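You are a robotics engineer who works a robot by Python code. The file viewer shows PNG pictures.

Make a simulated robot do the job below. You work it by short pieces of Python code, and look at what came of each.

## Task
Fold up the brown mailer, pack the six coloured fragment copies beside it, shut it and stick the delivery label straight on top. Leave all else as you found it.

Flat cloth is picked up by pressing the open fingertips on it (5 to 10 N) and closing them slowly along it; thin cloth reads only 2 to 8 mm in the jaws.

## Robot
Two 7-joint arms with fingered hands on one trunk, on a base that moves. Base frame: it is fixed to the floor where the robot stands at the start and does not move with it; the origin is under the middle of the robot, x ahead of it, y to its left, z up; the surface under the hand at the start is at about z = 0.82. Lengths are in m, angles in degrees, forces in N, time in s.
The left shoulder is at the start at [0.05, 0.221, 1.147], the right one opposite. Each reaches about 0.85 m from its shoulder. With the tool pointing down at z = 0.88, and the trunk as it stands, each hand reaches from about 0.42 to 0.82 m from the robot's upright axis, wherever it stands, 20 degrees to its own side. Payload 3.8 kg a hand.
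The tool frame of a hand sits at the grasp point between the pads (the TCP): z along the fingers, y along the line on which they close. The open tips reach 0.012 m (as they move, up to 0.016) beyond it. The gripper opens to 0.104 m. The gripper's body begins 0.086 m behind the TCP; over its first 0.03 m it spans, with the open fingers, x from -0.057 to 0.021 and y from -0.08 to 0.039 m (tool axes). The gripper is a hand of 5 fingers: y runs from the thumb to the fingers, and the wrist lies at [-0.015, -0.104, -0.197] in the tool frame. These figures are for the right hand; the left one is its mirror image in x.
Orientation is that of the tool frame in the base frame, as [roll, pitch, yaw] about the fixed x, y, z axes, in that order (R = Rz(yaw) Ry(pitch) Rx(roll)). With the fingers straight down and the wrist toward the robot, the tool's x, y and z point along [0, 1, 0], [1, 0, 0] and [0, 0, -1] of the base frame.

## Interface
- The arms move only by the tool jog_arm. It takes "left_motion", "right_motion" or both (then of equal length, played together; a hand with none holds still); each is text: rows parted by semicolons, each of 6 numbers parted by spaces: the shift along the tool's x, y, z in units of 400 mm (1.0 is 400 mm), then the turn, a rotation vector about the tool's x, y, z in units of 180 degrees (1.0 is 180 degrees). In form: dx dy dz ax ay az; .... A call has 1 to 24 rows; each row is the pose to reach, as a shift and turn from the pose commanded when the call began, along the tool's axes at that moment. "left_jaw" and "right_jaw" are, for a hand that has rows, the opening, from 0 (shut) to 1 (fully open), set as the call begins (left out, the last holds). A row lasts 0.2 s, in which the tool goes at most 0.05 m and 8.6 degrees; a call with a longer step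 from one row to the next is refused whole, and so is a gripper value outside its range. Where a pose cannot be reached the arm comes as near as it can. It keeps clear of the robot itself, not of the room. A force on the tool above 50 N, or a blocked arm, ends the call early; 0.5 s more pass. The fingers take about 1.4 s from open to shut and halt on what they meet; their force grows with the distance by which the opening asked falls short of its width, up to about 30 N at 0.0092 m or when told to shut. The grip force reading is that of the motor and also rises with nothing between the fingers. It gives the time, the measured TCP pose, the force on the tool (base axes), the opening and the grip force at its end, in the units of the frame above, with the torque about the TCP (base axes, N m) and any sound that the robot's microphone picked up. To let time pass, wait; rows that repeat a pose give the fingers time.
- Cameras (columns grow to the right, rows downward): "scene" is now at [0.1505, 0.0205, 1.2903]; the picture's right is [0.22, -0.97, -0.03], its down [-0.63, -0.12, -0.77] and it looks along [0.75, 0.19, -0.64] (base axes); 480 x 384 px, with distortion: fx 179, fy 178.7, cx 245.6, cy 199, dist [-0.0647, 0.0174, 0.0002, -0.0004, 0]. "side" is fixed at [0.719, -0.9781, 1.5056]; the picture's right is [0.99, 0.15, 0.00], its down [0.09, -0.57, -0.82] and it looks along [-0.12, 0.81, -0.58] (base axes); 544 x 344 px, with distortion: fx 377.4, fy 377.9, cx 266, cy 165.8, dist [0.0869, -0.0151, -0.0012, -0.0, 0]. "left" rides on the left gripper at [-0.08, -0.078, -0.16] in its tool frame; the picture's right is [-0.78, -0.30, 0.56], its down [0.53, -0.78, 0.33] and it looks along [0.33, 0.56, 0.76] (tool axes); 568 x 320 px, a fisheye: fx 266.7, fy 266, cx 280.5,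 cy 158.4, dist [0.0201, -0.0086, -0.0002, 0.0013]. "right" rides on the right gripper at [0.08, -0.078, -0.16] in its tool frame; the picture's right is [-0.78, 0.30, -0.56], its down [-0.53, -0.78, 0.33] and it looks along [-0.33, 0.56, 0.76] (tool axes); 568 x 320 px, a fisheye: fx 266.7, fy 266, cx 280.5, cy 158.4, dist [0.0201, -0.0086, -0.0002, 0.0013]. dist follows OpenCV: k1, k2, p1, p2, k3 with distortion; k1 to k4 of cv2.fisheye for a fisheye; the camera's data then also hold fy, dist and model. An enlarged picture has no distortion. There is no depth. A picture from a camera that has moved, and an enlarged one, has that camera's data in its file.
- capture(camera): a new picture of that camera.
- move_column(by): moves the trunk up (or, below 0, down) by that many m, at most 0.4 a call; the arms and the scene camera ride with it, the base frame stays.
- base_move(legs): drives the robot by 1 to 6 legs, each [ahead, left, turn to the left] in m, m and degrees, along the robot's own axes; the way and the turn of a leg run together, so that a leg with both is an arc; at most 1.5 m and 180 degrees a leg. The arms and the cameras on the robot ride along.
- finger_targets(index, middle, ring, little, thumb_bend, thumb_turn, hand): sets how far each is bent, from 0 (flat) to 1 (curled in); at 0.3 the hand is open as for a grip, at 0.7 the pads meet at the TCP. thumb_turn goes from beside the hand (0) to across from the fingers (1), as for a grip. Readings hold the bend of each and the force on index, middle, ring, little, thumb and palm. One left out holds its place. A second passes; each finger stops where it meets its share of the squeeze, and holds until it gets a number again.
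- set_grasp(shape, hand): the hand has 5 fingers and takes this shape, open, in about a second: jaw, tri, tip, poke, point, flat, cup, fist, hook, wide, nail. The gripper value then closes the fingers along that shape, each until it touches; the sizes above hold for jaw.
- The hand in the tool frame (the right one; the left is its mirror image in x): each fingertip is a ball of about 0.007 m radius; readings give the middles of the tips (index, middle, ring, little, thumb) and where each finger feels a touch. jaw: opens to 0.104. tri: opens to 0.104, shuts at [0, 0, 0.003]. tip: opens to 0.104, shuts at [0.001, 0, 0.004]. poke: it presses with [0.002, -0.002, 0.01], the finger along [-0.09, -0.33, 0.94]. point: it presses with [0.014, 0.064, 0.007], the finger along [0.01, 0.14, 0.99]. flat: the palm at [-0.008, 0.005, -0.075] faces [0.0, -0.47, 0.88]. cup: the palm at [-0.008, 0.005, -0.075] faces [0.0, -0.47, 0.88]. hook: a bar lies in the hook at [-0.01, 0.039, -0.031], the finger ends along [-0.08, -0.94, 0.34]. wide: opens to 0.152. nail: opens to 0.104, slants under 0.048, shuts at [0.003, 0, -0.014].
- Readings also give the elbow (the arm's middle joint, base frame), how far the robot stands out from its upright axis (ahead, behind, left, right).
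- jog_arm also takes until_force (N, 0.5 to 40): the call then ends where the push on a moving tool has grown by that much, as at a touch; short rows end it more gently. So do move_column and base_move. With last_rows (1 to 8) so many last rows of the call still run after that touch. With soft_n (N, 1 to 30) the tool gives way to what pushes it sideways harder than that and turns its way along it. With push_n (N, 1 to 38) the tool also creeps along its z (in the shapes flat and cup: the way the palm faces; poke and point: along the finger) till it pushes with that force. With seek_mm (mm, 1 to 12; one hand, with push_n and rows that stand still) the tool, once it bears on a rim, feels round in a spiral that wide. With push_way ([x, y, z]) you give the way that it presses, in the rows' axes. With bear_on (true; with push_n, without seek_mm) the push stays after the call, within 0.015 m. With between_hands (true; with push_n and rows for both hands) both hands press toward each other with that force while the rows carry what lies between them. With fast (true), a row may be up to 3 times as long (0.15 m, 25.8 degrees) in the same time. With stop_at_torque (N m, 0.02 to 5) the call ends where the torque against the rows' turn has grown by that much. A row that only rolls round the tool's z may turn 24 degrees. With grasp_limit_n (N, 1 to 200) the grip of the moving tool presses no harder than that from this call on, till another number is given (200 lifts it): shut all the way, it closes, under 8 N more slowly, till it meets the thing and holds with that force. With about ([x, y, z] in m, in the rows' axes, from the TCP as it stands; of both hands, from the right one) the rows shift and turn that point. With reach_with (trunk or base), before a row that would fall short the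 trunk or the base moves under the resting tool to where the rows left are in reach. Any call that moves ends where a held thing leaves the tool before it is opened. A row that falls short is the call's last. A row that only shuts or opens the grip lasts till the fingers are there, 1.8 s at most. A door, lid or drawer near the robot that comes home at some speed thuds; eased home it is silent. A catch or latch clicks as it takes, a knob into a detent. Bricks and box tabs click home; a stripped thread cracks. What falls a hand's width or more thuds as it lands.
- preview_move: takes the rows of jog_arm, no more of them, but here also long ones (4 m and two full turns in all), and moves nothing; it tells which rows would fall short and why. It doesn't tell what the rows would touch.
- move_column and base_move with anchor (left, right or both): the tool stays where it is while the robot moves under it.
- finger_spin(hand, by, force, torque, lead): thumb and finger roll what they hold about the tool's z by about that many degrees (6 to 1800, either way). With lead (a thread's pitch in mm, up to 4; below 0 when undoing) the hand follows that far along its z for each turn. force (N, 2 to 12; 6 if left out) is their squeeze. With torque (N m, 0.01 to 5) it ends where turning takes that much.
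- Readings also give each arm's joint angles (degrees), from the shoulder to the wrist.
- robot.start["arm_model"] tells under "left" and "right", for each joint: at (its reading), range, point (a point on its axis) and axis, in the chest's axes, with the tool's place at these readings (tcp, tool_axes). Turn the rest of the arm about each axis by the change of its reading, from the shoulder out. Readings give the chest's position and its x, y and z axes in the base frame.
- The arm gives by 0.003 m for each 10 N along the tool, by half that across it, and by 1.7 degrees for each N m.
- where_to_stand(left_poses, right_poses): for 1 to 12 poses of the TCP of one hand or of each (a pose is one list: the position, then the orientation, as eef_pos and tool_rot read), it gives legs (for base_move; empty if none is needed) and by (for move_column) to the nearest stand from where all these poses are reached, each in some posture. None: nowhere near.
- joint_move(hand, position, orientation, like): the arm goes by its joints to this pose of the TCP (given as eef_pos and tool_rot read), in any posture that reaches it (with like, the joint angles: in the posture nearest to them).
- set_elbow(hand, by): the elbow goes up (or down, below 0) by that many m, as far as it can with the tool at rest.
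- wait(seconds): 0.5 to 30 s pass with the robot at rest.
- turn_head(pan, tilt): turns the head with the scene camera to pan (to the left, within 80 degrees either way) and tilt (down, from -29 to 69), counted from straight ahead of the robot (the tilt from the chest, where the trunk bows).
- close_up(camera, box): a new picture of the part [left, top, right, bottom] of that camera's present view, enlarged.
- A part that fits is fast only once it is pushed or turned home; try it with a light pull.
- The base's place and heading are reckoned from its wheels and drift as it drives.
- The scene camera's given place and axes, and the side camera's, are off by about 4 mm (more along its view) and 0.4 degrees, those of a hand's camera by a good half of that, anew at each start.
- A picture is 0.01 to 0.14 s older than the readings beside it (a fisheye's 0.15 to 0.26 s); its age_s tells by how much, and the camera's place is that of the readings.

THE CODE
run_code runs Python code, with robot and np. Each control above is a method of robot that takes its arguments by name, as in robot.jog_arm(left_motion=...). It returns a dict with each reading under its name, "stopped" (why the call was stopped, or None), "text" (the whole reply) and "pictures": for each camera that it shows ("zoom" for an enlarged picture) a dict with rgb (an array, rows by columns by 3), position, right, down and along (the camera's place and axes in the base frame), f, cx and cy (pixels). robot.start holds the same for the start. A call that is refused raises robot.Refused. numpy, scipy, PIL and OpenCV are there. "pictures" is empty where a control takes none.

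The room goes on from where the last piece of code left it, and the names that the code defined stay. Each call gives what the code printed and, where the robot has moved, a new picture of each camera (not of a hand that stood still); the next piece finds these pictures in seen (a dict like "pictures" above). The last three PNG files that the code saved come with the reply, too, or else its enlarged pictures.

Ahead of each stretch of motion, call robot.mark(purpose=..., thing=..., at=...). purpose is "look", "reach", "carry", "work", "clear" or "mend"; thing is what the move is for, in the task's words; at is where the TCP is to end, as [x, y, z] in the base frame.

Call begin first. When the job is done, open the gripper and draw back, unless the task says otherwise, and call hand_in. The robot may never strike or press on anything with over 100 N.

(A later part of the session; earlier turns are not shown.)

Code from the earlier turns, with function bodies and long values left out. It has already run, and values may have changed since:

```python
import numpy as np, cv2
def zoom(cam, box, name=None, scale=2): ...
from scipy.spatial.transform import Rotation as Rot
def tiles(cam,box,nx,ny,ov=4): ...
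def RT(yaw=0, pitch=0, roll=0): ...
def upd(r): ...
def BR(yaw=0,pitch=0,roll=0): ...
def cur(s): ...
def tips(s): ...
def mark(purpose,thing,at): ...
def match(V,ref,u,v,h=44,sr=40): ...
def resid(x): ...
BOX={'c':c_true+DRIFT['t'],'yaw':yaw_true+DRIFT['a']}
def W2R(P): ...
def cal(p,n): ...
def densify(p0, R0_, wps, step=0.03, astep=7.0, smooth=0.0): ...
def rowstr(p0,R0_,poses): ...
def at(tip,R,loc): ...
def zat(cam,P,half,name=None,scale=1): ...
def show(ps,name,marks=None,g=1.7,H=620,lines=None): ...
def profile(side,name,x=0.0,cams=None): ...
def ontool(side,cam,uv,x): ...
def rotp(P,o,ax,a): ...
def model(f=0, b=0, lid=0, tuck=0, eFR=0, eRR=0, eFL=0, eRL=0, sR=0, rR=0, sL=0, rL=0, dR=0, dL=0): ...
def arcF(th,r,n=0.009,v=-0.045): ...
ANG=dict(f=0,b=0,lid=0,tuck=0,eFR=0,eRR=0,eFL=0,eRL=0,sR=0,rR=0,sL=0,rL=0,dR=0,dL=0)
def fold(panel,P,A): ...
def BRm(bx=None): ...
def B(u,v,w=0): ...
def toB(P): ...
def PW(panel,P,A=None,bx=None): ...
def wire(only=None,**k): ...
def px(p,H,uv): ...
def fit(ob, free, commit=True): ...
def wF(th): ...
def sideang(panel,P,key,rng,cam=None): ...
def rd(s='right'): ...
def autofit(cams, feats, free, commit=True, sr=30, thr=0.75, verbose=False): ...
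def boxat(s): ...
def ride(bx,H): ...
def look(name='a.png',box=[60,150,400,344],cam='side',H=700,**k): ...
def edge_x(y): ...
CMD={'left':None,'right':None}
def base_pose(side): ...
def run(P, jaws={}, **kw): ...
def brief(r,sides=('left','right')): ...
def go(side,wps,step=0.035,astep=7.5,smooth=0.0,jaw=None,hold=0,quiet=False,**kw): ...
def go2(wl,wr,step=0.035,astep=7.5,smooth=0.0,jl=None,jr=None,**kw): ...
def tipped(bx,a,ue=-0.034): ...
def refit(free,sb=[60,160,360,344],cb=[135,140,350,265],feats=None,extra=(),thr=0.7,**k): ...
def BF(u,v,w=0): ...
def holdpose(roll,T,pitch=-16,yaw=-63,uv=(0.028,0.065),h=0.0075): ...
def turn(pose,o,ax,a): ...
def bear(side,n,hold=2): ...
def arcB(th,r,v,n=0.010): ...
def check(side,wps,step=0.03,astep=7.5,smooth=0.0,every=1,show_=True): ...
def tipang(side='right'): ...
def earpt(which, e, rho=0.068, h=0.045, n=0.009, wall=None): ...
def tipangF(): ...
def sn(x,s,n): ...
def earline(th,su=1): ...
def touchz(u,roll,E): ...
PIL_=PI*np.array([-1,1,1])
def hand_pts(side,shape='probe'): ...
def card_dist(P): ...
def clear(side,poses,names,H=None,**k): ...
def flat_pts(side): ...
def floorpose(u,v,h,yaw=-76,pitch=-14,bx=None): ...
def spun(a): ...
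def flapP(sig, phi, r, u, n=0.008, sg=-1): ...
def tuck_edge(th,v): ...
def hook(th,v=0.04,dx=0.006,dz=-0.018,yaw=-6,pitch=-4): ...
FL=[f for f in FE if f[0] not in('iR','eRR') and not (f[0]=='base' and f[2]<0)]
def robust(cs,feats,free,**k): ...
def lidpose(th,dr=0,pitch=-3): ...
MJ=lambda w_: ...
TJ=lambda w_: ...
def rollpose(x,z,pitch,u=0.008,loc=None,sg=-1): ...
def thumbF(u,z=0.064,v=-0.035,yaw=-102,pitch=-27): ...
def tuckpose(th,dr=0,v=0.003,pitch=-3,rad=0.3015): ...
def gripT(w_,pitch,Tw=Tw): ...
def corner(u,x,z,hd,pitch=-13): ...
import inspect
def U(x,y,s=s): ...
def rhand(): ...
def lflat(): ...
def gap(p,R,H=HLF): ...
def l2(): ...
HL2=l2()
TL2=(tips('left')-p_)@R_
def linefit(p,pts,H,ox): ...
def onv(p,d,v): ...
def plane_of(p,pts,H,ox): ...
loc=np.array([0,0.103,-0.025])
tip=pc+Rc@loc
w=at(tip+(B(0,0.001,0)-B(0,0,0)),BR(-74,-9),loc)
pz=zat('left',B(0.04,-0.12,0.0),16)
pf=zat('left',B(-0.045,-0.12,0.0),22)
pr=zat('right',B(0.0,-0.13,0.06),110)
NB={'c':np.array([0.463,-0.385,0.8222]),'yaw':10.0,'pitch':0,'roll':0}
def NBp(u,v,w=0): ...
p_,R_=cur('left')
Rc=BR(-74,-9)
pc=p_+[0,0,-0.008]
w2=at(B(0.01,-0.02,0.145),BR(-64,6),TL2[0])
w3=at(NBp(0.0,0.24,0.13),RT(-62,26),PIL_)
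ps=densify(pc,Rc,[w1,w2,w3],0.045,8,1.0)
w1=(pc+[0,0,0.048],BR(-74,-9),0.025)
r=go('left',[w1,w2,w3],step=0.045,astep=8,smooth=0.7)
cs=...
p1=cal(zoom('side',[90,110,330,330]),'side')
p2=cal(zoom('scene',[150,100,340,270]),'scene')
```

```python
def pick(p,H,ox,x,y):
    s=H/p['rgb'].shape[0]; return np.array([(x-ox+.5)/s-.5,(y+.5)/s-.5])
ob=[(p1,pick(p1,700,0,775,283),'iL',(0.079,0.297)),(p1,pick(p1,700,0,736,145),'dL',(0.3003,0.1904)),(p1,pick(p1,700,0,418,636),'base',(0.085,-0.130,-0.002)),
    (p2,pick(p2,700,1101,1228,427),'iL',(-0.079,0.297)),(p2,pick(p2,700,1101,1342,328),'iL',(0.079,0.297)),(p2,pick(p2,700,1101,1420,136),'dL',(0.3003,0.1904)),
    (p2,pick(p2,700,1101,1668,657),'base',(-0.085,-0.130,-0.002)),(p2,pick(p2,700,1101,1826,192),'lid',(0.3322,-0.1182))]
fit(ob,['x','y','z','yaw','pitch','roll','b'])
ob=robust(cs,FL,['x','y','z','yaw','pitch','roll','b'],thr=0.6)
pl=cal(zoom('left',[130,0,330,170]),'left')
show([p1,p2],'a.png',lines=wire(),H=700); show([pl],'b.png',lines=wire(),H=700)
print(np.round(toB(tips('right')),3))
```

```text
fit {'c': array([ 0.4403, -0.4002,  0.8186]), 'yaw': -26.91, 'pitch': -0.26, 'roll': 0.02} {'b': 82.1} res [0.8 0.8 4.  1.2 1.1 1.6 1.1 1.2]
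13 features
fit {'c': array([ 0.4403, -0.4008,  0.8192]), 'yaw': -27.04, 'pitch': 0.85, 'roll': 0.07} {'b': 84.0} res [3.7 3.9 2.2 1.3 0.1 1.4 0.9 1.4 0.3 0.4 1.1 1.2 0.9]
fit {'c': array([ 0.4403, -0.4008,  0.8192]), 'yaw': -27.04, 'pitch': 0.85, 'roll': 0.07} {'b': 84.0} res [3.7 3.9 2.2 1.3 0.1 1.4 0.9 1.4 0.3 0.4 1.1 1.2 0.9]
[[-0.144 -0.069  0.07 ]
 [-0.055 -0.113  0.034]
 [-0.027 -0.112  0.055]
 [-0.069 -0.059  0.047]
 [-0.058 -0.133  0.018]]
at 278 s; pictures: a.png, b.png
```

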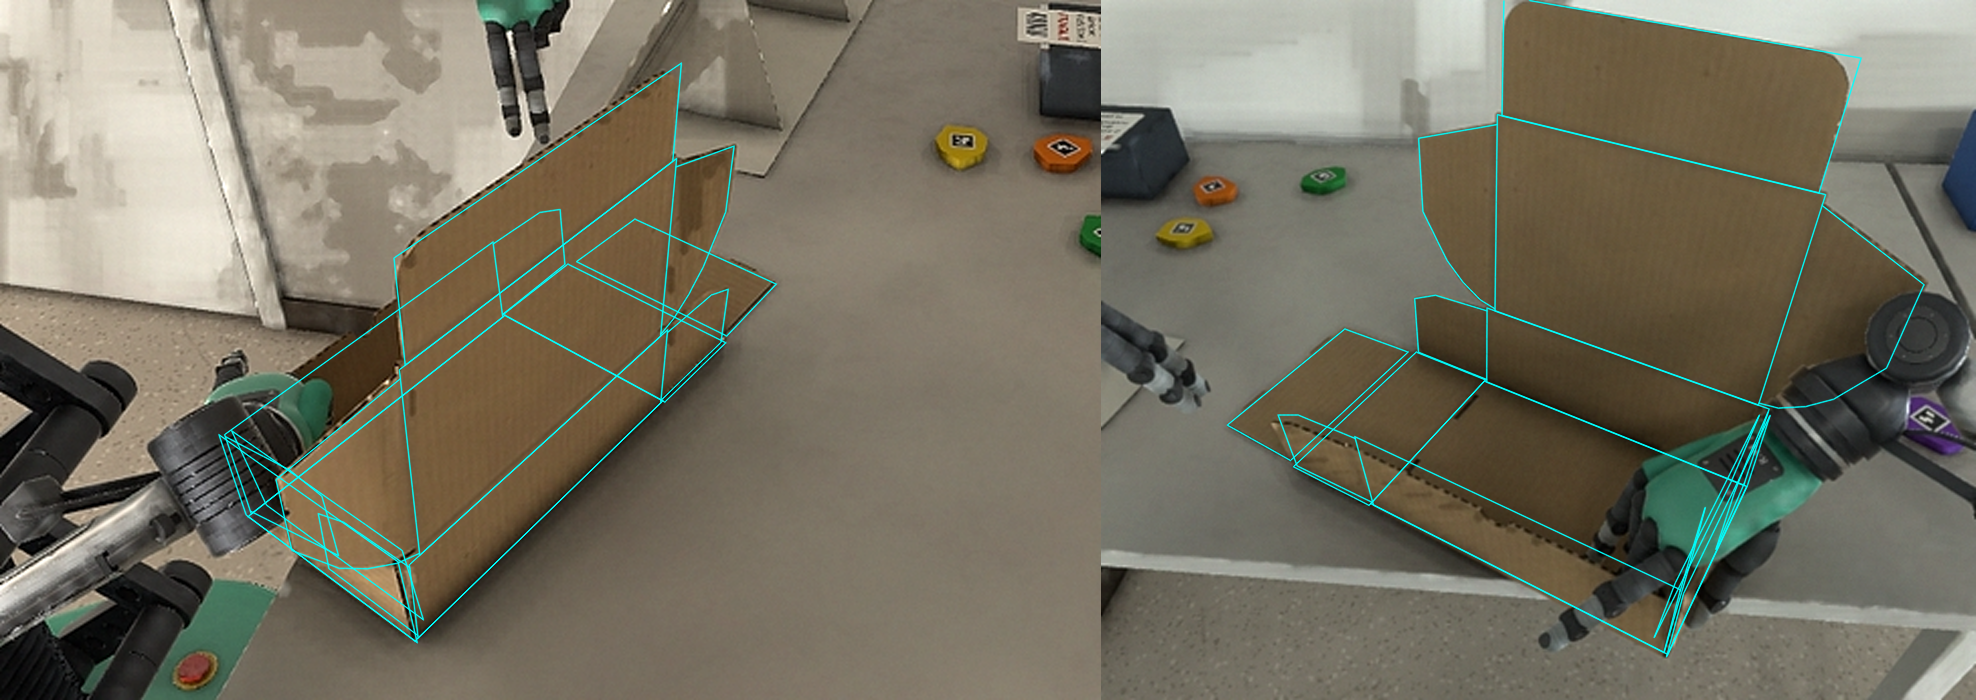

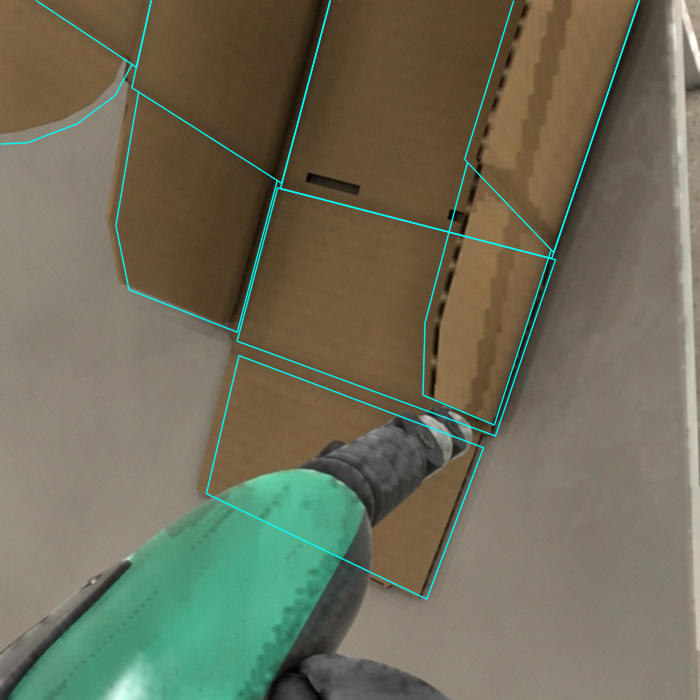

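```python
BOX['c'][2]=0.8222; BOX['pitch']=0; BOX['roll']=0; ANG['f']=86; ANG['rR']=180; ANG['eFR']=90; ANG['eRR']=90
fit(ob,['x','y','yaw','b'])
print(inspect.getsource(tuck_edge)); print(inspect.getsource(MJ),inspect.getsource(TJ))
def jaw_pts(side,w):
    h=w/2+0.007
    P=[(0.006,h,0.004,.008),(-0.011,h,0.004,.008),(-0.028,h,0,.008),(-0.043,h,-0.015,.008),(0,-h,0.002,.008),
       (0.006,h*0.5+0.025,-0.035,.010),(-0.028,h*0.5+0.025,-0.038,.010),(-0.045,h*0.5+0.018,-0.045,.009),(0,-h*0.5-0.03,-0.03,.012),(0,-0.045,-0.07,.018),
       (0.008,0.028,-0.075,.012),(-0.047,0.015,-0.08,.012),(-0.045,-0.03,-0.11,.016),(-0.015,-0.065,-0.14,.04),(-0.015,-0.104,-0.197,.055),(0.08,-0.078,-0.16,.03)]
    P=np.array(P); P[:,0]*=1 if side=='right' else -1; return P
def tuckR(th,dr=0,v=0.025,pitch=-3,rad=0.3015,hd=6):
    t=np.radians(th); return (B(0.084+(rad+dr)*np.cos(t),v,(rad+dr)*np.sin(t)),BR(hd,pitch))
# tuck's top edge by triangulation
pa=cal(zoom('side',[150,115,270,200]),'side'); pb=cal(zoom('scene',[225,90,330,140]),'scene'); show([pa,pb],'a.png',lines=wire(only=['tuck','lid']),H=500)
p_,R_=cur('right'); th=ANG['b']
wR=[(p_+[0,0,0.065],R_,0.03),(B(-0.075,-0.115,0.17),BR(112,-12)),(B(-0.04,-0.075,0.29),BR(62,-10)),(B(0.03,-0.015,0.365),BR(22,-8)),tuckR(th,0.05),tuckR(th,0)]
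ps=densify(p_,R_,wR,0.045,8.3,0.8)
clear('right',ps,['lid','back','dL','dR','tuck'],H=jaw_pts('right',0.045))
o=check('right',wR,step=0.045,astep=8.3)
```

```text
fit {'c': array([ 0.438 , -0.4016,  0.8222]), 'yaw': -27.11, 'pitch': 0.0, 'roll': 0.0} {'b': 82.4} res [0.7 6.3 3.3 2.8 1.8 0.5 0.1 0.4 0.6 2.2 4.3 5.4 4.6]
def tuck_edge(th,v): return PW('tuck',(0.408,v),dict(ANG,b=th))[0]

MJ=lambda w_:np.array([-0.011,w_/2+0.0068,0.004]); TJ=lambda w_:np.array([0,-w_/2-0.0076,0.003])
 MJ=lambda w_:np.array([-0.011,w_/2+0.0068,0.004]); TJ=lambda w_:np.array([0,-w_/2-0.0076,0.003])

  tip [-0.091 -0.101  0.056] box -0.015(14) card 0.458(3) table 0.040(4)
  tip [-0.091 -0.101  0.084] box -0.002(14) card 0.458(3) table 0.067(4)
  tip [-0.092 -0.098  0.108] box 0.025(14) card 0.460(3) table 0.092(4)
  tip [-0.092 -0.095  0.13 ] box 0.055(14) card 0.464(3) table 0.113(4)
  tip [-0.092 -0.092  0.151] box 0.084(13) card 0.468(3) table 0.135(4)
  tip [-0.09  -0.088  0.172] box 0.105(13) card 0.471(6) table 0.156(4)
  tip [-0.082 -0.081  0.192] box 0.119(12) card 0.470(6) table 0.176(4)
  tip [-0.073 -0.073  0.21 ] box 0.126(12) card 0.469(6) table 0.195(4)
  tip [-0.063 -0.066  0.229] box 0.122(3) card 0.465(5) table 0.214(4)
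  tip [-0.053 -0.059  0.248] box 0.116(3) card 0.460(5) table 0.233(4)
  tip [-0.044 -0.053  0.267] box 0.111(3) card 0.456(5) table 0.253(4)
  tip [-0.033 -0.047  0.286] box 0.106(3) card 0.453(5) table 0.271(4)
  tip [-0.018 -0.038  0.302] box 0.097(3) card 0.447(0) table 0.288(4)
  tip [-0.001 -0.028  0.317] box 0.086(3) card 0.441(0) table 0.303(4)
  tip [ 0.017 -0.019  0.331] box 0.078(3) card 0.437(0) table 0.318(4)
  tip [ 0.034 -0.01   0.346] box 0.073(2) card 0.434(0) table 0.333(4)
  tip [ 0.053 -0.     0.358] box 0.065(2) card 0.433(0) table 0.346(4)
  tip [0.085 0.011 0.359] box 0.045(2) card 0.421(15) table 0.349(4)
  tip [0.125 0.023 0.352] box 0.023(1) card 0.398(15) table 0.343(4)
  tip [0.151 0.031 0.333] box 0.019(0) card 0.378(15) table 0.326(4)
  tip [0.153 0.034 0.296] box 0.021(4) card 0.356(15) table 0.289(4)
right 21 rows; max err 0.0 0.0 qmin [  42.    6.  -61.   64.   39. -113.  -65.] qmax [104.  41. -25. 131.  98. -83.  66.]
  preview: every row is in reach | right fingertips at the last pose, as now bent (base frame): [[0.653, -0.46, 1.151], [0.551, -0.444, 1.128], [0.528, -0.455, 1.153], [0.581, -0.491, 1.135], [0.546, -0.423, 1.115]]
at 278 s; pictures: scene, side, a.png
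```

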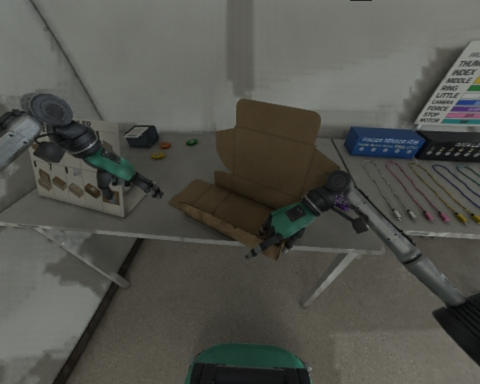

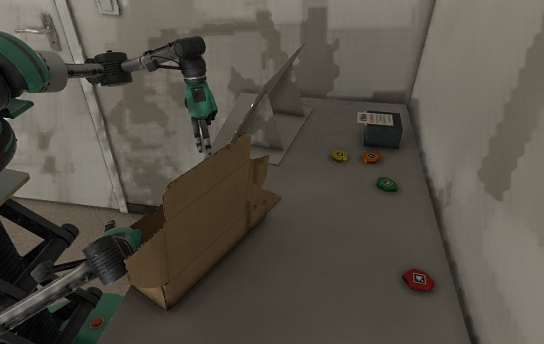

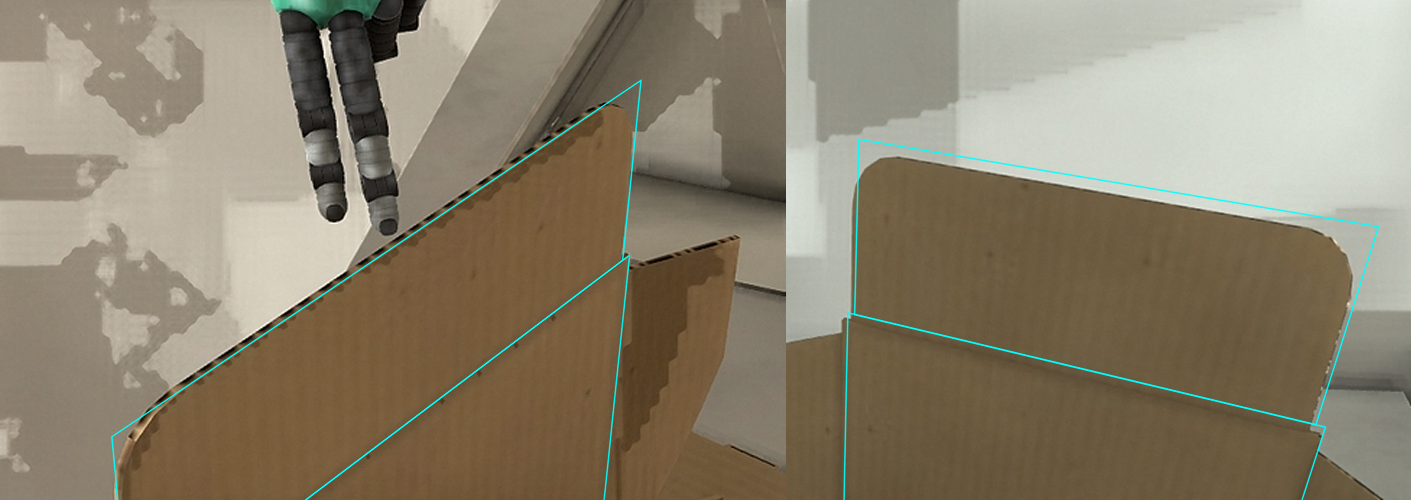

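```python
mark('clear','right end wall of the mailer',p_+[0,0,0.065])
r=upd(robot.finger_targets(hand='right',middle=0.74,thumb_bend=0.52)); brief(r,('right',))
p_,R_=cur('right'); th=83.5
r=go('right',[(p_+[0,0,0.062],R_)],step=0.031)
mark('reach','tuck flap of the mailer',tuckR(th)[0])
wR=[(B(-0.075,-0.115,0.17),BR(112,-12)),(B(-0.04,-0.075,0.29),BR(62,-12)),(B(0.03,-0.015,0.36),BR(22,-8)),tuckR(th,0.048)]
r=go('right',wR,step=0.045,astep=8.3,smooth=0.8,jaw=0.45)
cs=[[cal(t,'side') for t in tiles('side',[90,110,330,330],3,3)],[cal(t,'scene') for t in tiles('scene',[150,90,340,270],3,3)]]
ob=robust(cs,FL,['x','y','yaw','b'],thr=0.6)
p1=cal(zoom('side',[90,60,330,330]),'side'); p2=cal(zoom('scene',[150,70,340,270]),'scene')
show([p1,p2],'a.png',lines=wire(),H=700)
```

```text
t 279.6 stopped None
  right [0.33, -0.4743, 0.8455] [167.8, -0.7, -155.5] F [-0.3, 0.1, 0.0] w 0.1205 g 0.0 ff [0.1, 0.0, 0.0, 0.0, 0.0, 0.0] q [40, 34, -36, 101, 94, -91, -69]
  > left_mean force: [0.18, 0.01, 0.01]
  > right_mean force: [0.09, -0.32, 0.15]
t 280.5 stopped None
  right [0.3285, -0.4751, 0.9091] [167.9, -0.5, -155.6] F [-0.5, -0.6, 0.2] w 0.1174 g 0.0 ff [0.0, 0.0, 0.1, 0.0, 0.0, 0.0] q [45, 34, -34, 105, 98, -95, -61]
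   err mm [-1.5 -0.8  1.6] rows 2
t 284.5 stopped None
  right [0.5578, -0.4358, 1.1684] [177.4, 0.1, 68.8] F [-0.3, -0.8, 0.2] w 0.0467 g 0.0 ff [0.0, 0.0, 0.0, 0.1, 0.0, 0.0] q [112, 9, -73, 64, 55, -101, 67]
   err mm [-1.5 -0.1 -1.1] rows 17
12 features
fit {'c': array([ 0.4369, -0.3993,  0.8222]), 'yaw': -26.8, 'pitch': 0.0, 'roll': 0.0} {'b': 82.7} res [ 2.  20.1  3.6  3.7  1.5  2.4  2.1  2.6  2.9  4.2  4.9  4.2]
fit {'c': array([ 0.4369, -0.3993,  0.8222]), 'yaw': -26.8, 'pitch': 0.0, 'roll': 0.0} {'b': 82.7} res [ 2.  20.1  3.6  3.7  1.5  2.4  2.1  2.6  2.9  4.2  4.9  4.2]
fit {'c': array([ 0.4347, -0.4004,  0.8222]), 'yaw': -26.86, 'pitch': 0.0, 'roll': 0.0} {'b': 82.4} res [0.4 3.8 2.4 2.  1.2 0.6 1.6 1.7 3.5 4.8 3.9]
at 284 s; pictures: scene, right, side, a.png
```

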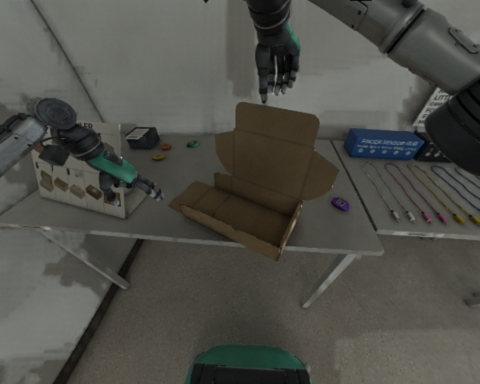

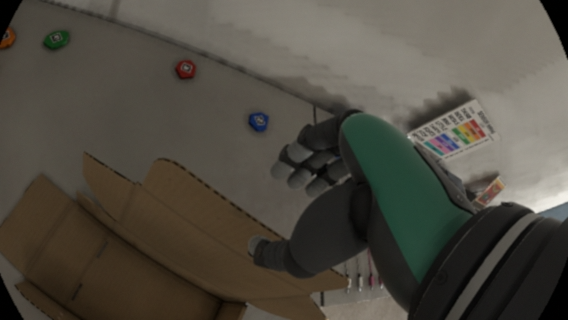

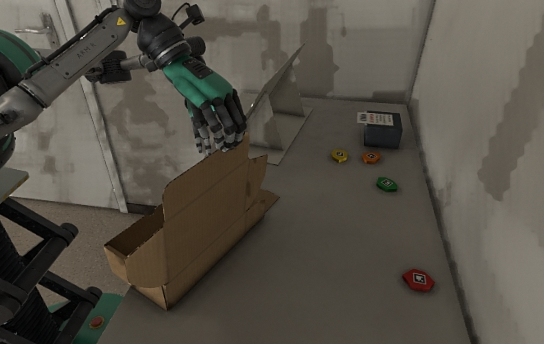

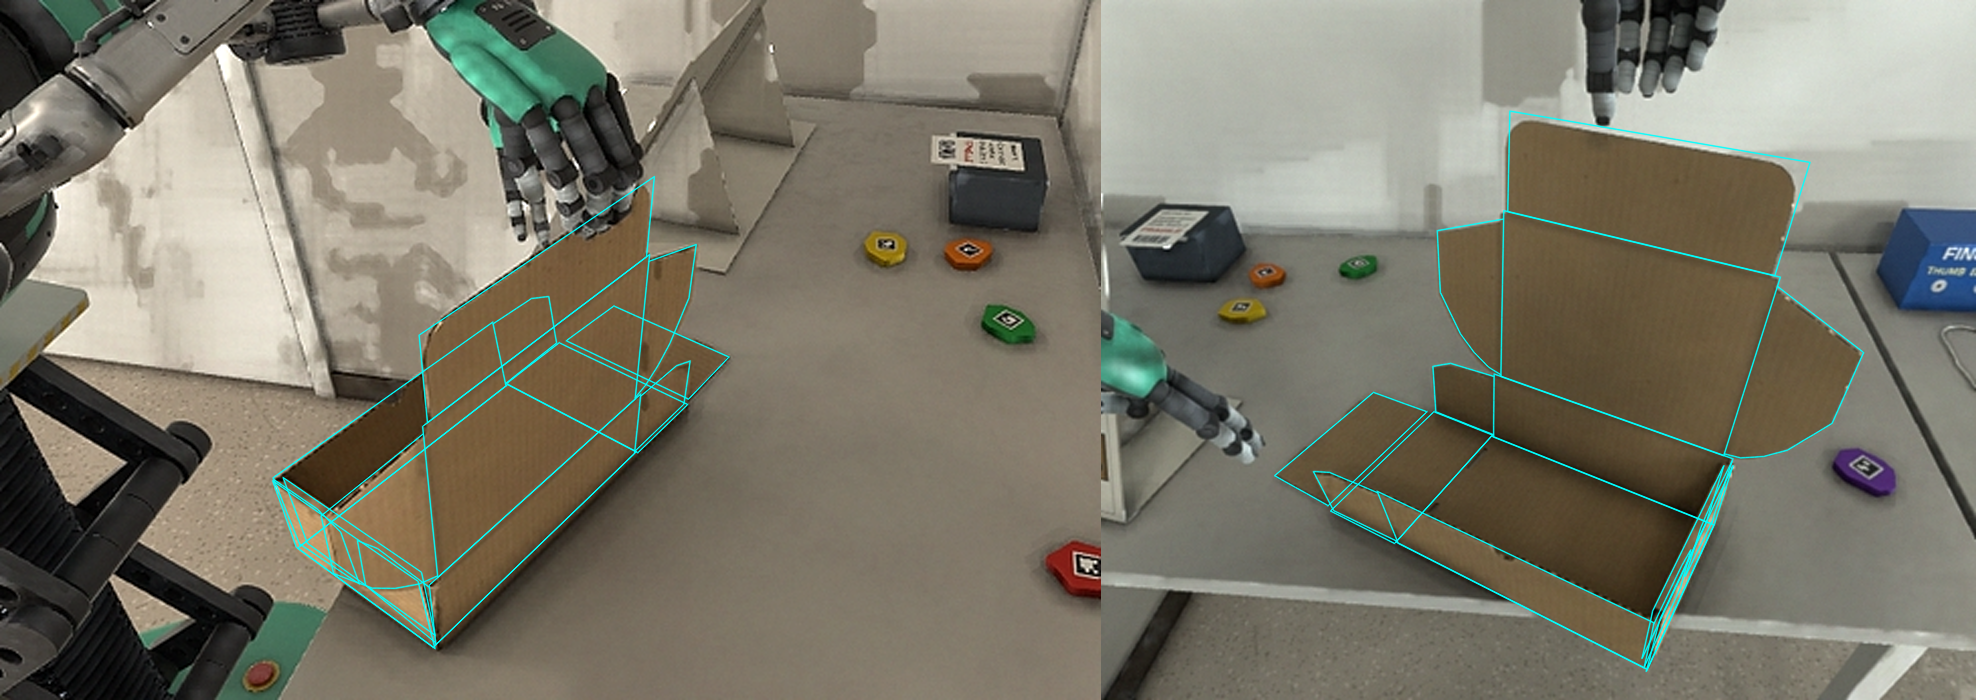

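```python
pr=cal(zoom('right',[20,100,320,320]),'right')
show([pr],'a.png',lines=wire(),H=800,marks=tips('right'))
print(np.round(toB(tips('right')),3), np.round(toB(tuck_edge(ANG['b'],0.025)),3))
```

```text
[[ 0.155  0.033  0.344]
 [ 0.158  0.016  0.344]
 [ 0.16   0.     0.347]
 [ 0.162 -0.014  0.36 ]
 [ 0.095  0.021  0.341]] [0.127 0.025 0.321]
at 284 s; pictures: a.png
```

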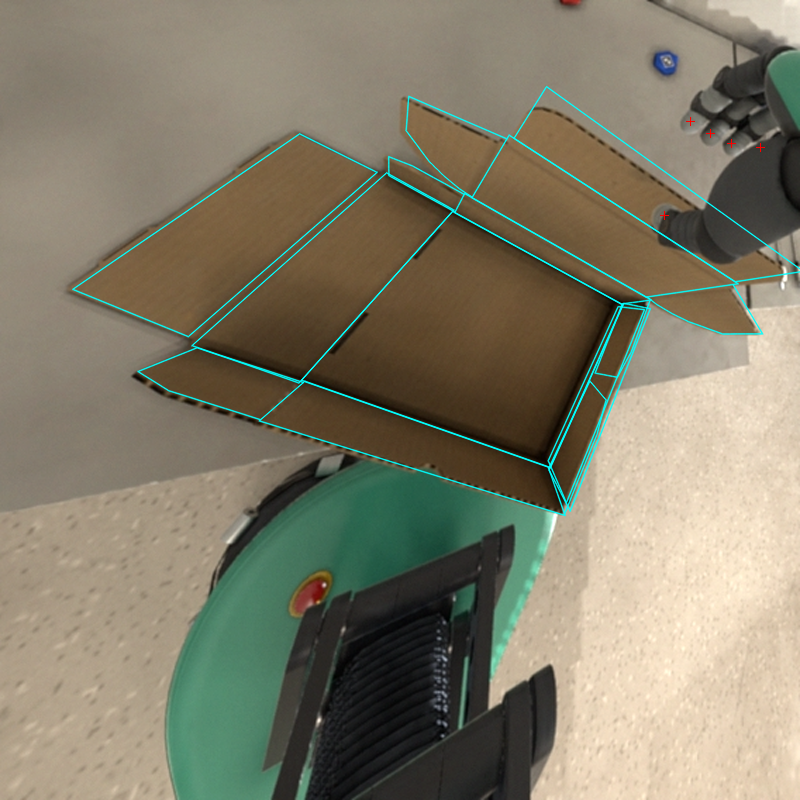

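```python
NB={'c':np.array([0.458,-0.43,0.8222]),'yaw':10.0,'pitch':0,'roll':0}
th=83.7; g=tuckR(th,pitch=0)
t=np.radians(th); gN=(NBp(0.084+0.3015*np.cos(t),0.025,0.3015*np.sin(t)),RT(16,0))
o=check('right',[g,gN,(NBp(0.084,0.025,0.3015),RT(16,-3))])
if max(x[1] for x in o)<0.002:
    r=go('right',[g],step=0.025)
    r=go('right',[g],jaw=0.0,hold=1)
    print(np.round(toB(tips('right')),3))
    mark('carry','mailer',gN[0])
    r=go('right',[((g[0]+gN[0])/2+[0,0,0.003],RT((BOX['yaw']+6+16)/2,0)),(gN[0]+[0,0,0.001],gN[1])],step=0.02,astep=5,hold=1)
    BOX.update({'c':NB['c'].copy(),'yaw':10.0}); ANG['b']=th
    cs=[[cal(t,'side') for t in tiles('side',[90,110,330,344],3,3)],[cal(t,'scene') for t in tiles('scene',[150,90,340,270],3,3)]]
    ob=robust(cs,FL,['x','y','yaw','b'],thr=0.6)
    p1=cal(zoom('side',[90,60,330,344]),'side'); p2=cal(zoom('scene',[150,70,340,270]),'scene')
    show([p1,p2],'a.png',lines=wire(),H=700)
```

```text
right 8 rows; max err 0.0 0.0 qmin [ 102.   11.  -74.   67.   55. -101.   37.] qmax [108.  18. -69.  80.  64. -83.  70.]
  preview: every row is in reach | right fingertips at the last pose, as now bent (base frame): [[0.566, -0.376, 1.121], [0.572, -0.392, 1.121], [0.576, -0.407, 1.125], [0.582, -0.422, 1.138], [0.509, -0.399, 1.119]]
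t 285.5 stopped None
  right [0.5533, -0.4301, 1.1225] [179.8, -0.2, 69.3] F [0.5, 0.2, 0.6] w 0.0467 g 0.1 ff [0.0, 0.0, 0.0, 0.0, 0.0, 0.1] q [106, 11, -73, 70, 54, -101, 71]
   err mm [2.9 0.9 0.6] rows 2
t 286.3 stopped None
  right [0.5507, -0.4299, 1.1211] [-179.8, -0.1, 69.3] F [-0.4, -0.4, -0.6] w 0.0296 g 0.1 ff [0.1, 0.1, 0.0, 0.0, 0.1, 0.1] q [106, 12, -73, 70, 55, -101, 71]
   err mm [ 0.3  1.1 -0.8] rows 2
[[ 0.136  0.034  0.295]
 [ 0.139  0.018  0.295]
 [ 0.141  0.002  0.299]
 [ 0.144 -0.014  0.311]
 [ 0.094  0.023  0.296]]
t 288.5 stopped None
  right [0.5679, -0.3865, 1.1235] [179.8, 0.3, 105.9] F [-0.8, 0.8, -0.3] w 0.0 g 30.2 ff [18.4, 5.6, 2.9, 0.0, 26.9, 0.0] q [105, 11, -69, 65, 64, -83, 36]
  > right_touch: [[0.008, 0.0007, 0.0038], [-0.0077, -0.002, 0.0018], [-0.0262, -0.0051, -0.0008], -, [0.0, -0.0037, 0.0028]]
   err mm [-1.1 -1.5  0.6] rows 9
9 features
fit {'c': array([ 0.4557, -0.43  ,  0.8222]), 'yaw': 6.19, 'pitch': 0.0, 'roll': 0.0} {'b': 85.1} res [ 7.   1.1  3.2 13.5  4.7  4.1  2.6  2.2  6.1]
fit {'c': array([ 0.4557, -0.43  ,  0.8222]), 'yaw': 6.19, 'pitch': 0.0, 'roll': 0.0} {'b': 85.1} res [ 7.   1.1  3.2 13.5  4.7  4.1  2.6  2.2  6.1]
fit {'c': array([ 0.4573, -0.4279,  0.8222]), 'yaw': 4.72, 'pitch': 0.0, 'roll': 0.0} {'b': 86.0} res [1.6 0.3 0.8 1.4 2.8 3.7 1.7 4.5]
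at 288 s; pictures: scene, right, side, a.png
```

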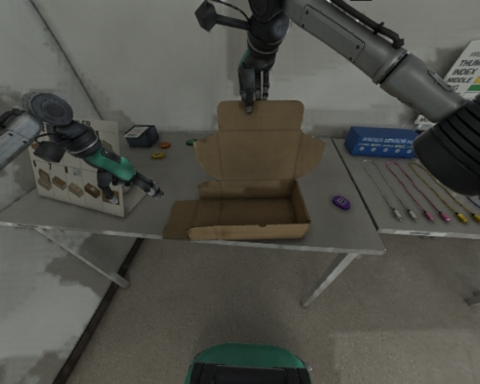

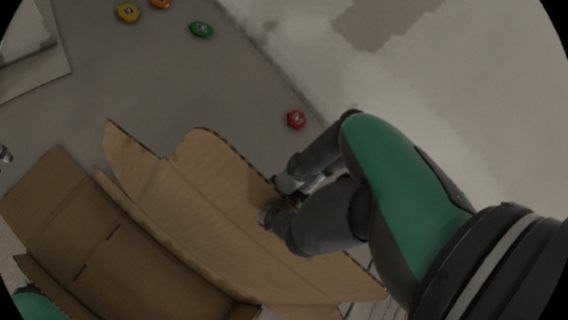

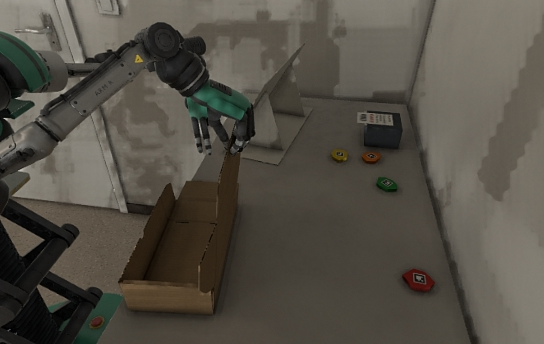

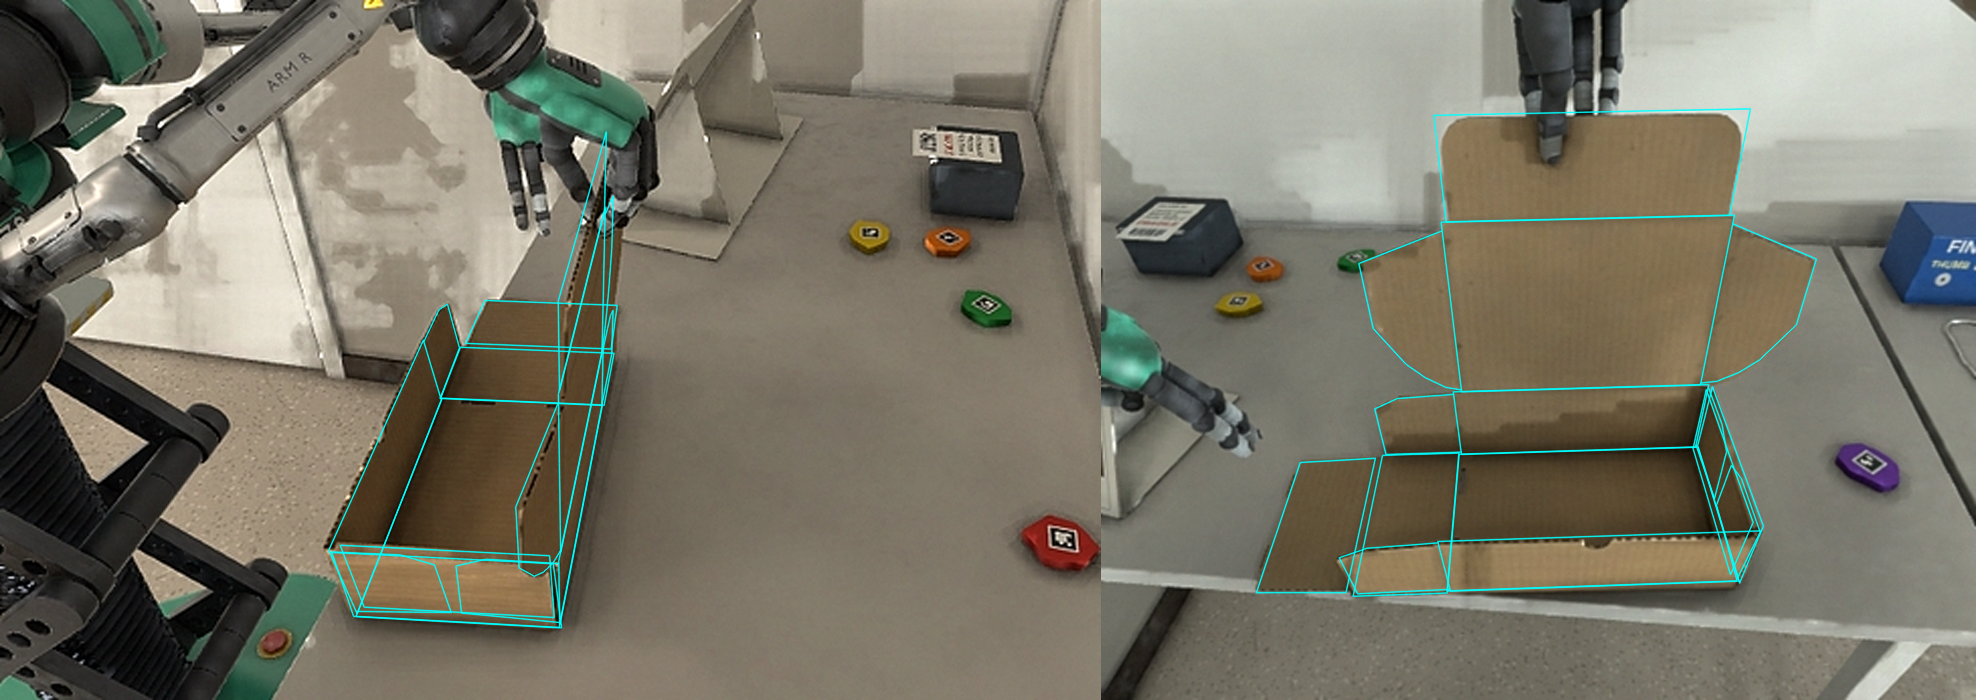

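```python
p_,R_=cur('right'); Rz=Rot.from_euler('z',5.0,degrees=True).as_matrix()
r=go('right',[(p_+[0,0,-0.001],Rz@R_)],astep=3)
c0=BOX['c'].copy(); BOX['c'][:2]=(p_+Rz@(c0-p_))[:2]; BOX['yaw']+=5
ob=robust([[cal(t,'side') for t in tiles('side',[90,110,330,344],3,3)],[cal(t,'scene') for t in tiles('scene',[150,90,340,270],3,3)],[cal(t,'right') for t in tiles('right',[0,100,320,320],2,2)]],FL,['x','y','yaw','b'],thr=0.6)
p_,R_=cur('right'); print(np.round(toB(p_),4), 'overhang',edge_x(B(-0.079,0.297)[1])-B(-0.079,0.297)[0],edge_x(B(-0.084,0.129)[1])-B(-0.084,0.129)[0])
p1=cal(zoom('side',[90,160,260,344]),'side'); p2=cal(zoom('right',[0,100,320,320]),'right')
show([p1,p2],'a.png',lines=wire(),H=800)
```

```text
t 289.1 stopped None
  right [0.5675, -0.3869, 1.1234] [179.8, 0.2, 110.5] F [-0.3, 1.4, 1.4] w 0.0 g 29.8 ff [19.7, 5.2, 2.1, 0.0, 27.0, 0.0] q [104, 12, -68, 65, 66, -82, 30]
  > right_touch: [[0.0073, 0.0013, 0.0045], [-0.008, -0.0026, 0.0015], [-0.026, -0.0066, -0.0011], -, [0.0012, -0.0041, 0.003]]
   err mm [-0.4 -0.4  0.9] rows 2
17 features
fit {'c': array([ 0.4574, -0.4347,  0.8222]), 'yaw': 7.18, 'pitch': 0.0, 'roll': 0.0} {'b': 85.4} res [3.6 1.3 1.3 2.3 1.5 1.1 1.1 2.8 2.  4.2 0.5 0.3 1.4 2.7 4.8 6.4 2.9]
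fit {'c': array([ 0.4574, -0.4347,  0.8222]), 'yaw': 7.18, 'pitch': 0.0, 'roll': 0.0} {'b': 85.4} res [3.6 1.3 1.3 2.3 1.5 1.1 1.1 2.8 2.  4.2 0.5 0.3 1.4 2.7 4.8 6.4 2.9]
fit {'c': array([ 0.4576, -0.4343,  0.8222]), 'yaw': 7.23, 'pitch': 0.0, 'roll': 0.0} {'b': 85.4} res [3.3 1.  1.  2.4 1.3 1.2 1.5 2.5 1.8 4.1 0.2 0.2 1.3 2.9 5.1 2.7]
fit {'c': array([ 0.4578, -0.434 ,  0.8222]), 'yaw': 7.2, 'pitch': 0.0, 'roll': 0.0} {'b': 85.3} res [3.  0.9 0.8 2.2 0.9 1.1 1.7 2.4 1.9 4.1 0.3 0.6 1.6 3.4 2.3]
[0.1148 0.0329 0.3012] overhang 0.024835989352420873 0.003179598494337077
at 289 s; pictures: scene, right, side
```

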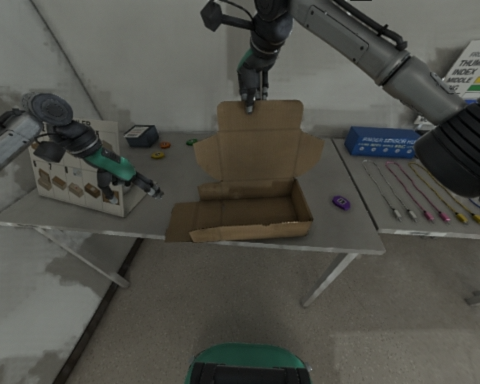

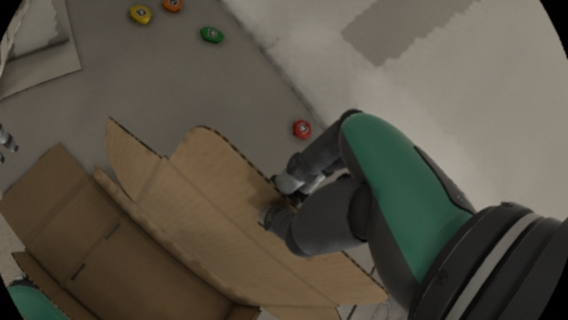

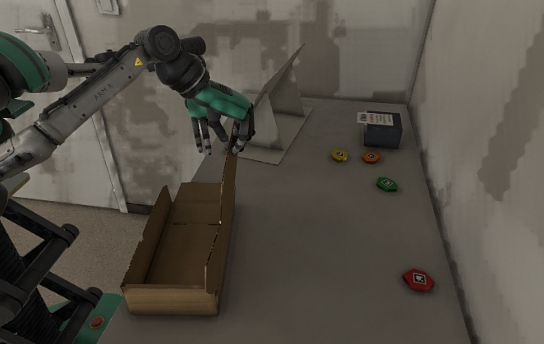

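```python
p_,R_=cur('right'); Rz=Rot.from_euler('z',3.5,degrees=True).as_matrix(); du=B(1,0,0)-B(0,0,0)
r=go('right',[(p_-0.014*du+[0,0,0.0005],Rz@R_)],step=0.007,astep=3,hold=1)
def allcs(extra=()):
    cs=[[cal(t,'side') for t in tiles('side',[90,110,330,344],3,3)],[cal(t,'scene') for t in tiles('scene',[150,90,340,270],3,3)]]
    if 'right' in extra: cs.append([cal(t,'right') for t in tiles('right',[0,100,320,320],2,2)])
    if 'left' in extra: cs.append([cal(t,'left') for t in tiles('left',[60,0,380,240],2,2)])
    return cs
BOX['yaw']+=2; BOX['c']=BOX['c']-0.005*du
ob=robust(allcs(['right']),FL,['x','y','yaw','b'],thr=0.6)
p_,R_=cur('right'); print(np.round(toB(p_),4), 'overhang',edge_x(B(-0.079,0.297)[1])-B(-0.079,0.297)[0],edge_x(B(-0.084,0.129)[1])-B(-0.084,0.129)[0])
p1=cal(zoom('side',[90,160,260,344]),'side'); p2=cal(zoom('right',[0,100,320,320]),'right')
show([p1,p2],'b.png',lines=wire(),H=800)
```

```text
t 290.1 stopped None
  right [0.5543, -0.3875, 1.1223] [-179.9, 0.0, 114.1] F [-0.8, 0.3, -1.3] w 0.0 g 30.0 ff [19.4, 4.4, 2.5, 0.0, 26.3, 0.0] q [103, 14, -67, 69, 67, -82, 29]
  > right_touch: [[0.0067, 0.0015, 0.0033], [-0.0095, -0.0034, 0.0008], [-0.0263, -0.0073, -0.0011], -, [0.001, -0.004, 0.0031]]
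   err mm [ 0.7  1.2 -1.6] rows 4
18 features
fit {'c': array([ 0.4506, -0.4402,  0.8222]), 'yaw': 10.42, 'pitch': 0.0, 'roll': 0.0} {'b': 85.4} res [ 0.2  0.4  1.4 17.7  1.4  1.8  1.6  1.5  1.8  1.9  3.1  4.4  1.4  1.5  1.8  3.5  2.6  1.3]
fit {'c': array([ 0.4506, -0.4402,  0.8222]), 'yaw': 10.42, 'pitch': 0.0, 'roll': 0.0} {'b': 85.4} res [ 0.2  0.4  1.4 17.7  1.4  1.8  1.6  1.5  1.8  1.9  3.1  4.4  1.4  1.5  1.8  3.5  2.6  1.3]
fit {'c': array([ 0.4494, -0.4408,  0.8222]), 'yaw': 10.08, 'pitch': 0.0, 'roll': 0.0} {'b': 85.3} res [0.8 0.4 1.3 0.6 1.  1.9 0.6 1.5 2.4 3.  3.6 1.1 0.7 1.1 3.7 2.2 0.3]
[0.1126 0.0341 0.3001] overhang 0.04694832884603689 0.01695412109564387
at 290 s; pictures: scene, right, side
```

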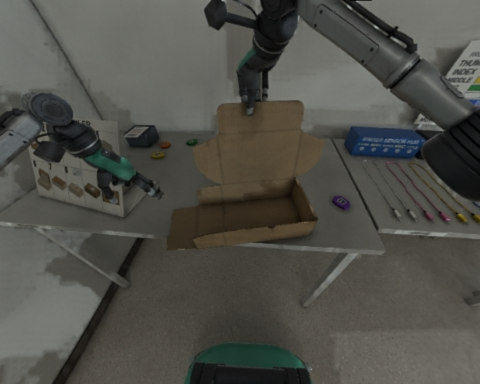

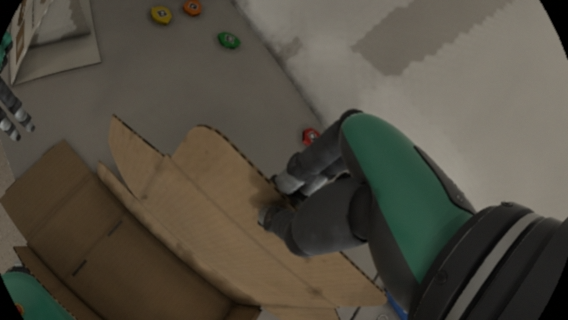

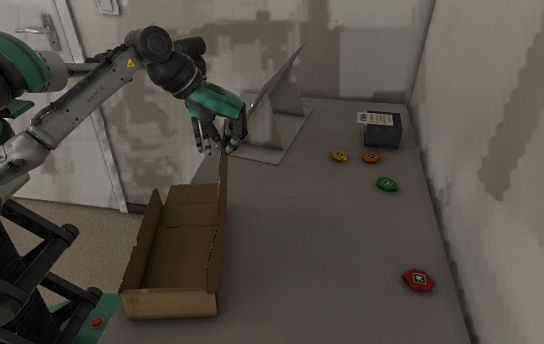

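```python
mark('work','back wall of the mailer',B(0.086,0.034,0.30))
r=upd(robot.finger_targets(hand='left',index=0.0,middle=0.95,thumb_bend=0.75,thumb_turn=0.45))
p_,R_=cur('right'); du=B(1,0,0)-B(0,0,0); dv=B(0,1,0)-B(0,0,0)
Rw=Rot.from_rotvec(-dv*np.radians(4.7)).as_matrix(); h0=B(0.084,0,0)
tg=(h0+Rw@(p_-h0),Rw@R_); print(np.round(toB(tg[0]),4))
poses=[(p_,R_)]*4+densify(p_,R_,[tg],0.007,3)+[tg]
r=run({'right':poses},push_n=8,bear_on=True,push_way=[float(x) for x in R_.T@np.array([0,0,-1.])]); brief(r)
ANG['b']=90
ob=robust(allcs(['right','left']),FL,['x','y','yaw','b'],thr=0.6)
p1=cal(zoom('side',[90,160,260,344]),'side'); p2=cal(zoom('right',[0,100,320,320]),'right'); p3=cal(zoom('left',[130,0,330,170]),'left')
show([p1,p2,p3],'a.png',lines=wire(),H=650)
```

```text
[0.0883 0.0342 0.3016]
t 293.7 stopped None
  left [0.3807, -0.0573, 0.9622] [-154.3, -1.1, 28.3] F [-0.1, 0.0, -0.2] w 0.0873 g 0.1 ff [0.0, 0.0, 0.0, 0.1, 0.1, 0.1] q [54, 64, -30, 104, 82, -102, -33]
  right [0.5297, -0.3931, 1.1232] [175.0, 1.0, 113.9] F [0.8, 0.4, 8.6] w 0.0 g 29.7 ff [22.9, 7.0, 1.1, 0.0, 30.3, 0.0] q [101, 20, -66, 84, 64, -82, 36]
  > right_still pressing with: 8
  > right_touch: [[0.0066, 0.0013, 0.0036], [-0.0081, -0.0026, 0.0017], [-0.0246, -0.0069, -0.0003], -, [-0.0001, -0.004, 0.0025]]
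23 features
fit {'c': array([ 0.447 , -0.4425,  0.8222]), 'yaw': 10.39, 'pitch': 0.0, 'roll': 0.0} {'b': 88.8} res [ 1.2 11.5  1.7 19.2  0.2  1.7  4.2  1.6  1.2  3.6  4.6  4.8  1.3  0.6  1.8  5.7  2.3  3.3  3.1  1.8  1.9  8.1  5.3]
fit {'c': array([ 0.447 , -0.4425,  0.8222]), 'yaw': 10.39, 'pitch': 0.0, 'roll': 0.0} {'b': 88.8} res [ 1.2 11.5  1.7 19.2  0.2  1.7  4.2  1.6  1.2  3.6  4.6  4.8  1.3  0.6  1.8  5.7  2.3  3.3  3.1  1.8  1.9  8.1  5.3]
fit {'c': array([ 0.4471, -0.442 ,  0.8222]), 'yaw': 10.45, 'pitch': 0.0, 'roll': 0.0} {'b': 88.7} res [ 1.2 11.6  1.6  0.5  1.7  4.2  1.6  1.2  2.8  4.7  5.   1.3  0.2  1.9  5.4  1.9  3.6  3.2  2.3  2.3  7.9  4.7]
fit {'c': array([ 0.4496, -0.4418,  0.8222]), 'yaw': 10.79, 'pitch': 0.0, 'roll': 0.0} {'b': 89.3} res [0.6 2.2 1.2 2.2 4.6 1.4 1.  2.4 4.4 5.2 0.5 1.5 2.5 4.9 2.3 2.8 1.9 2.1 1.4 7.4 4.8]
fit {'c': array([ 0.4493, -0.442 ,  0.8222]), 'yaw': 10.84, 'pitch': 0.0, 'roll': 0.0} {'b': 89.3} res [0.2 1.7 1.  1.9 4.2 1.6 0.8 2.4 4.1 5.  0.3 1.1 2.1 5.3 2.8 2.3 2.1 2.2 1.4 5.2]
fit {'c': array([ 0.4492, -0.4421,  0.8222]), 'yaw': 10.87, 'pitch': 0.0, 'roll': 0.0} {'b': 89.4} res [0.1 1.4 0.7 1.7 3.9 1.9 0.5 2.5 3.9 4.9 0.4 0.9 1.8 3.2 1.9 2.3 2.5 1.5 5.6]
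fit {'c': array([ 0.4494, -0.4423,  0.8222]), 'yaw': 10.96, 'pitch': 0.0, 'roll': 0.0} {'b': 89.7} res [0.2 1.2 0.7 1.5 3.7 2.2 0.3 2.7 3.3 4.6 0.7 1.  1.6 4.1 1.  2.2 2.5 1.5]
at 294 s; pictures: scene, right, left, side
```

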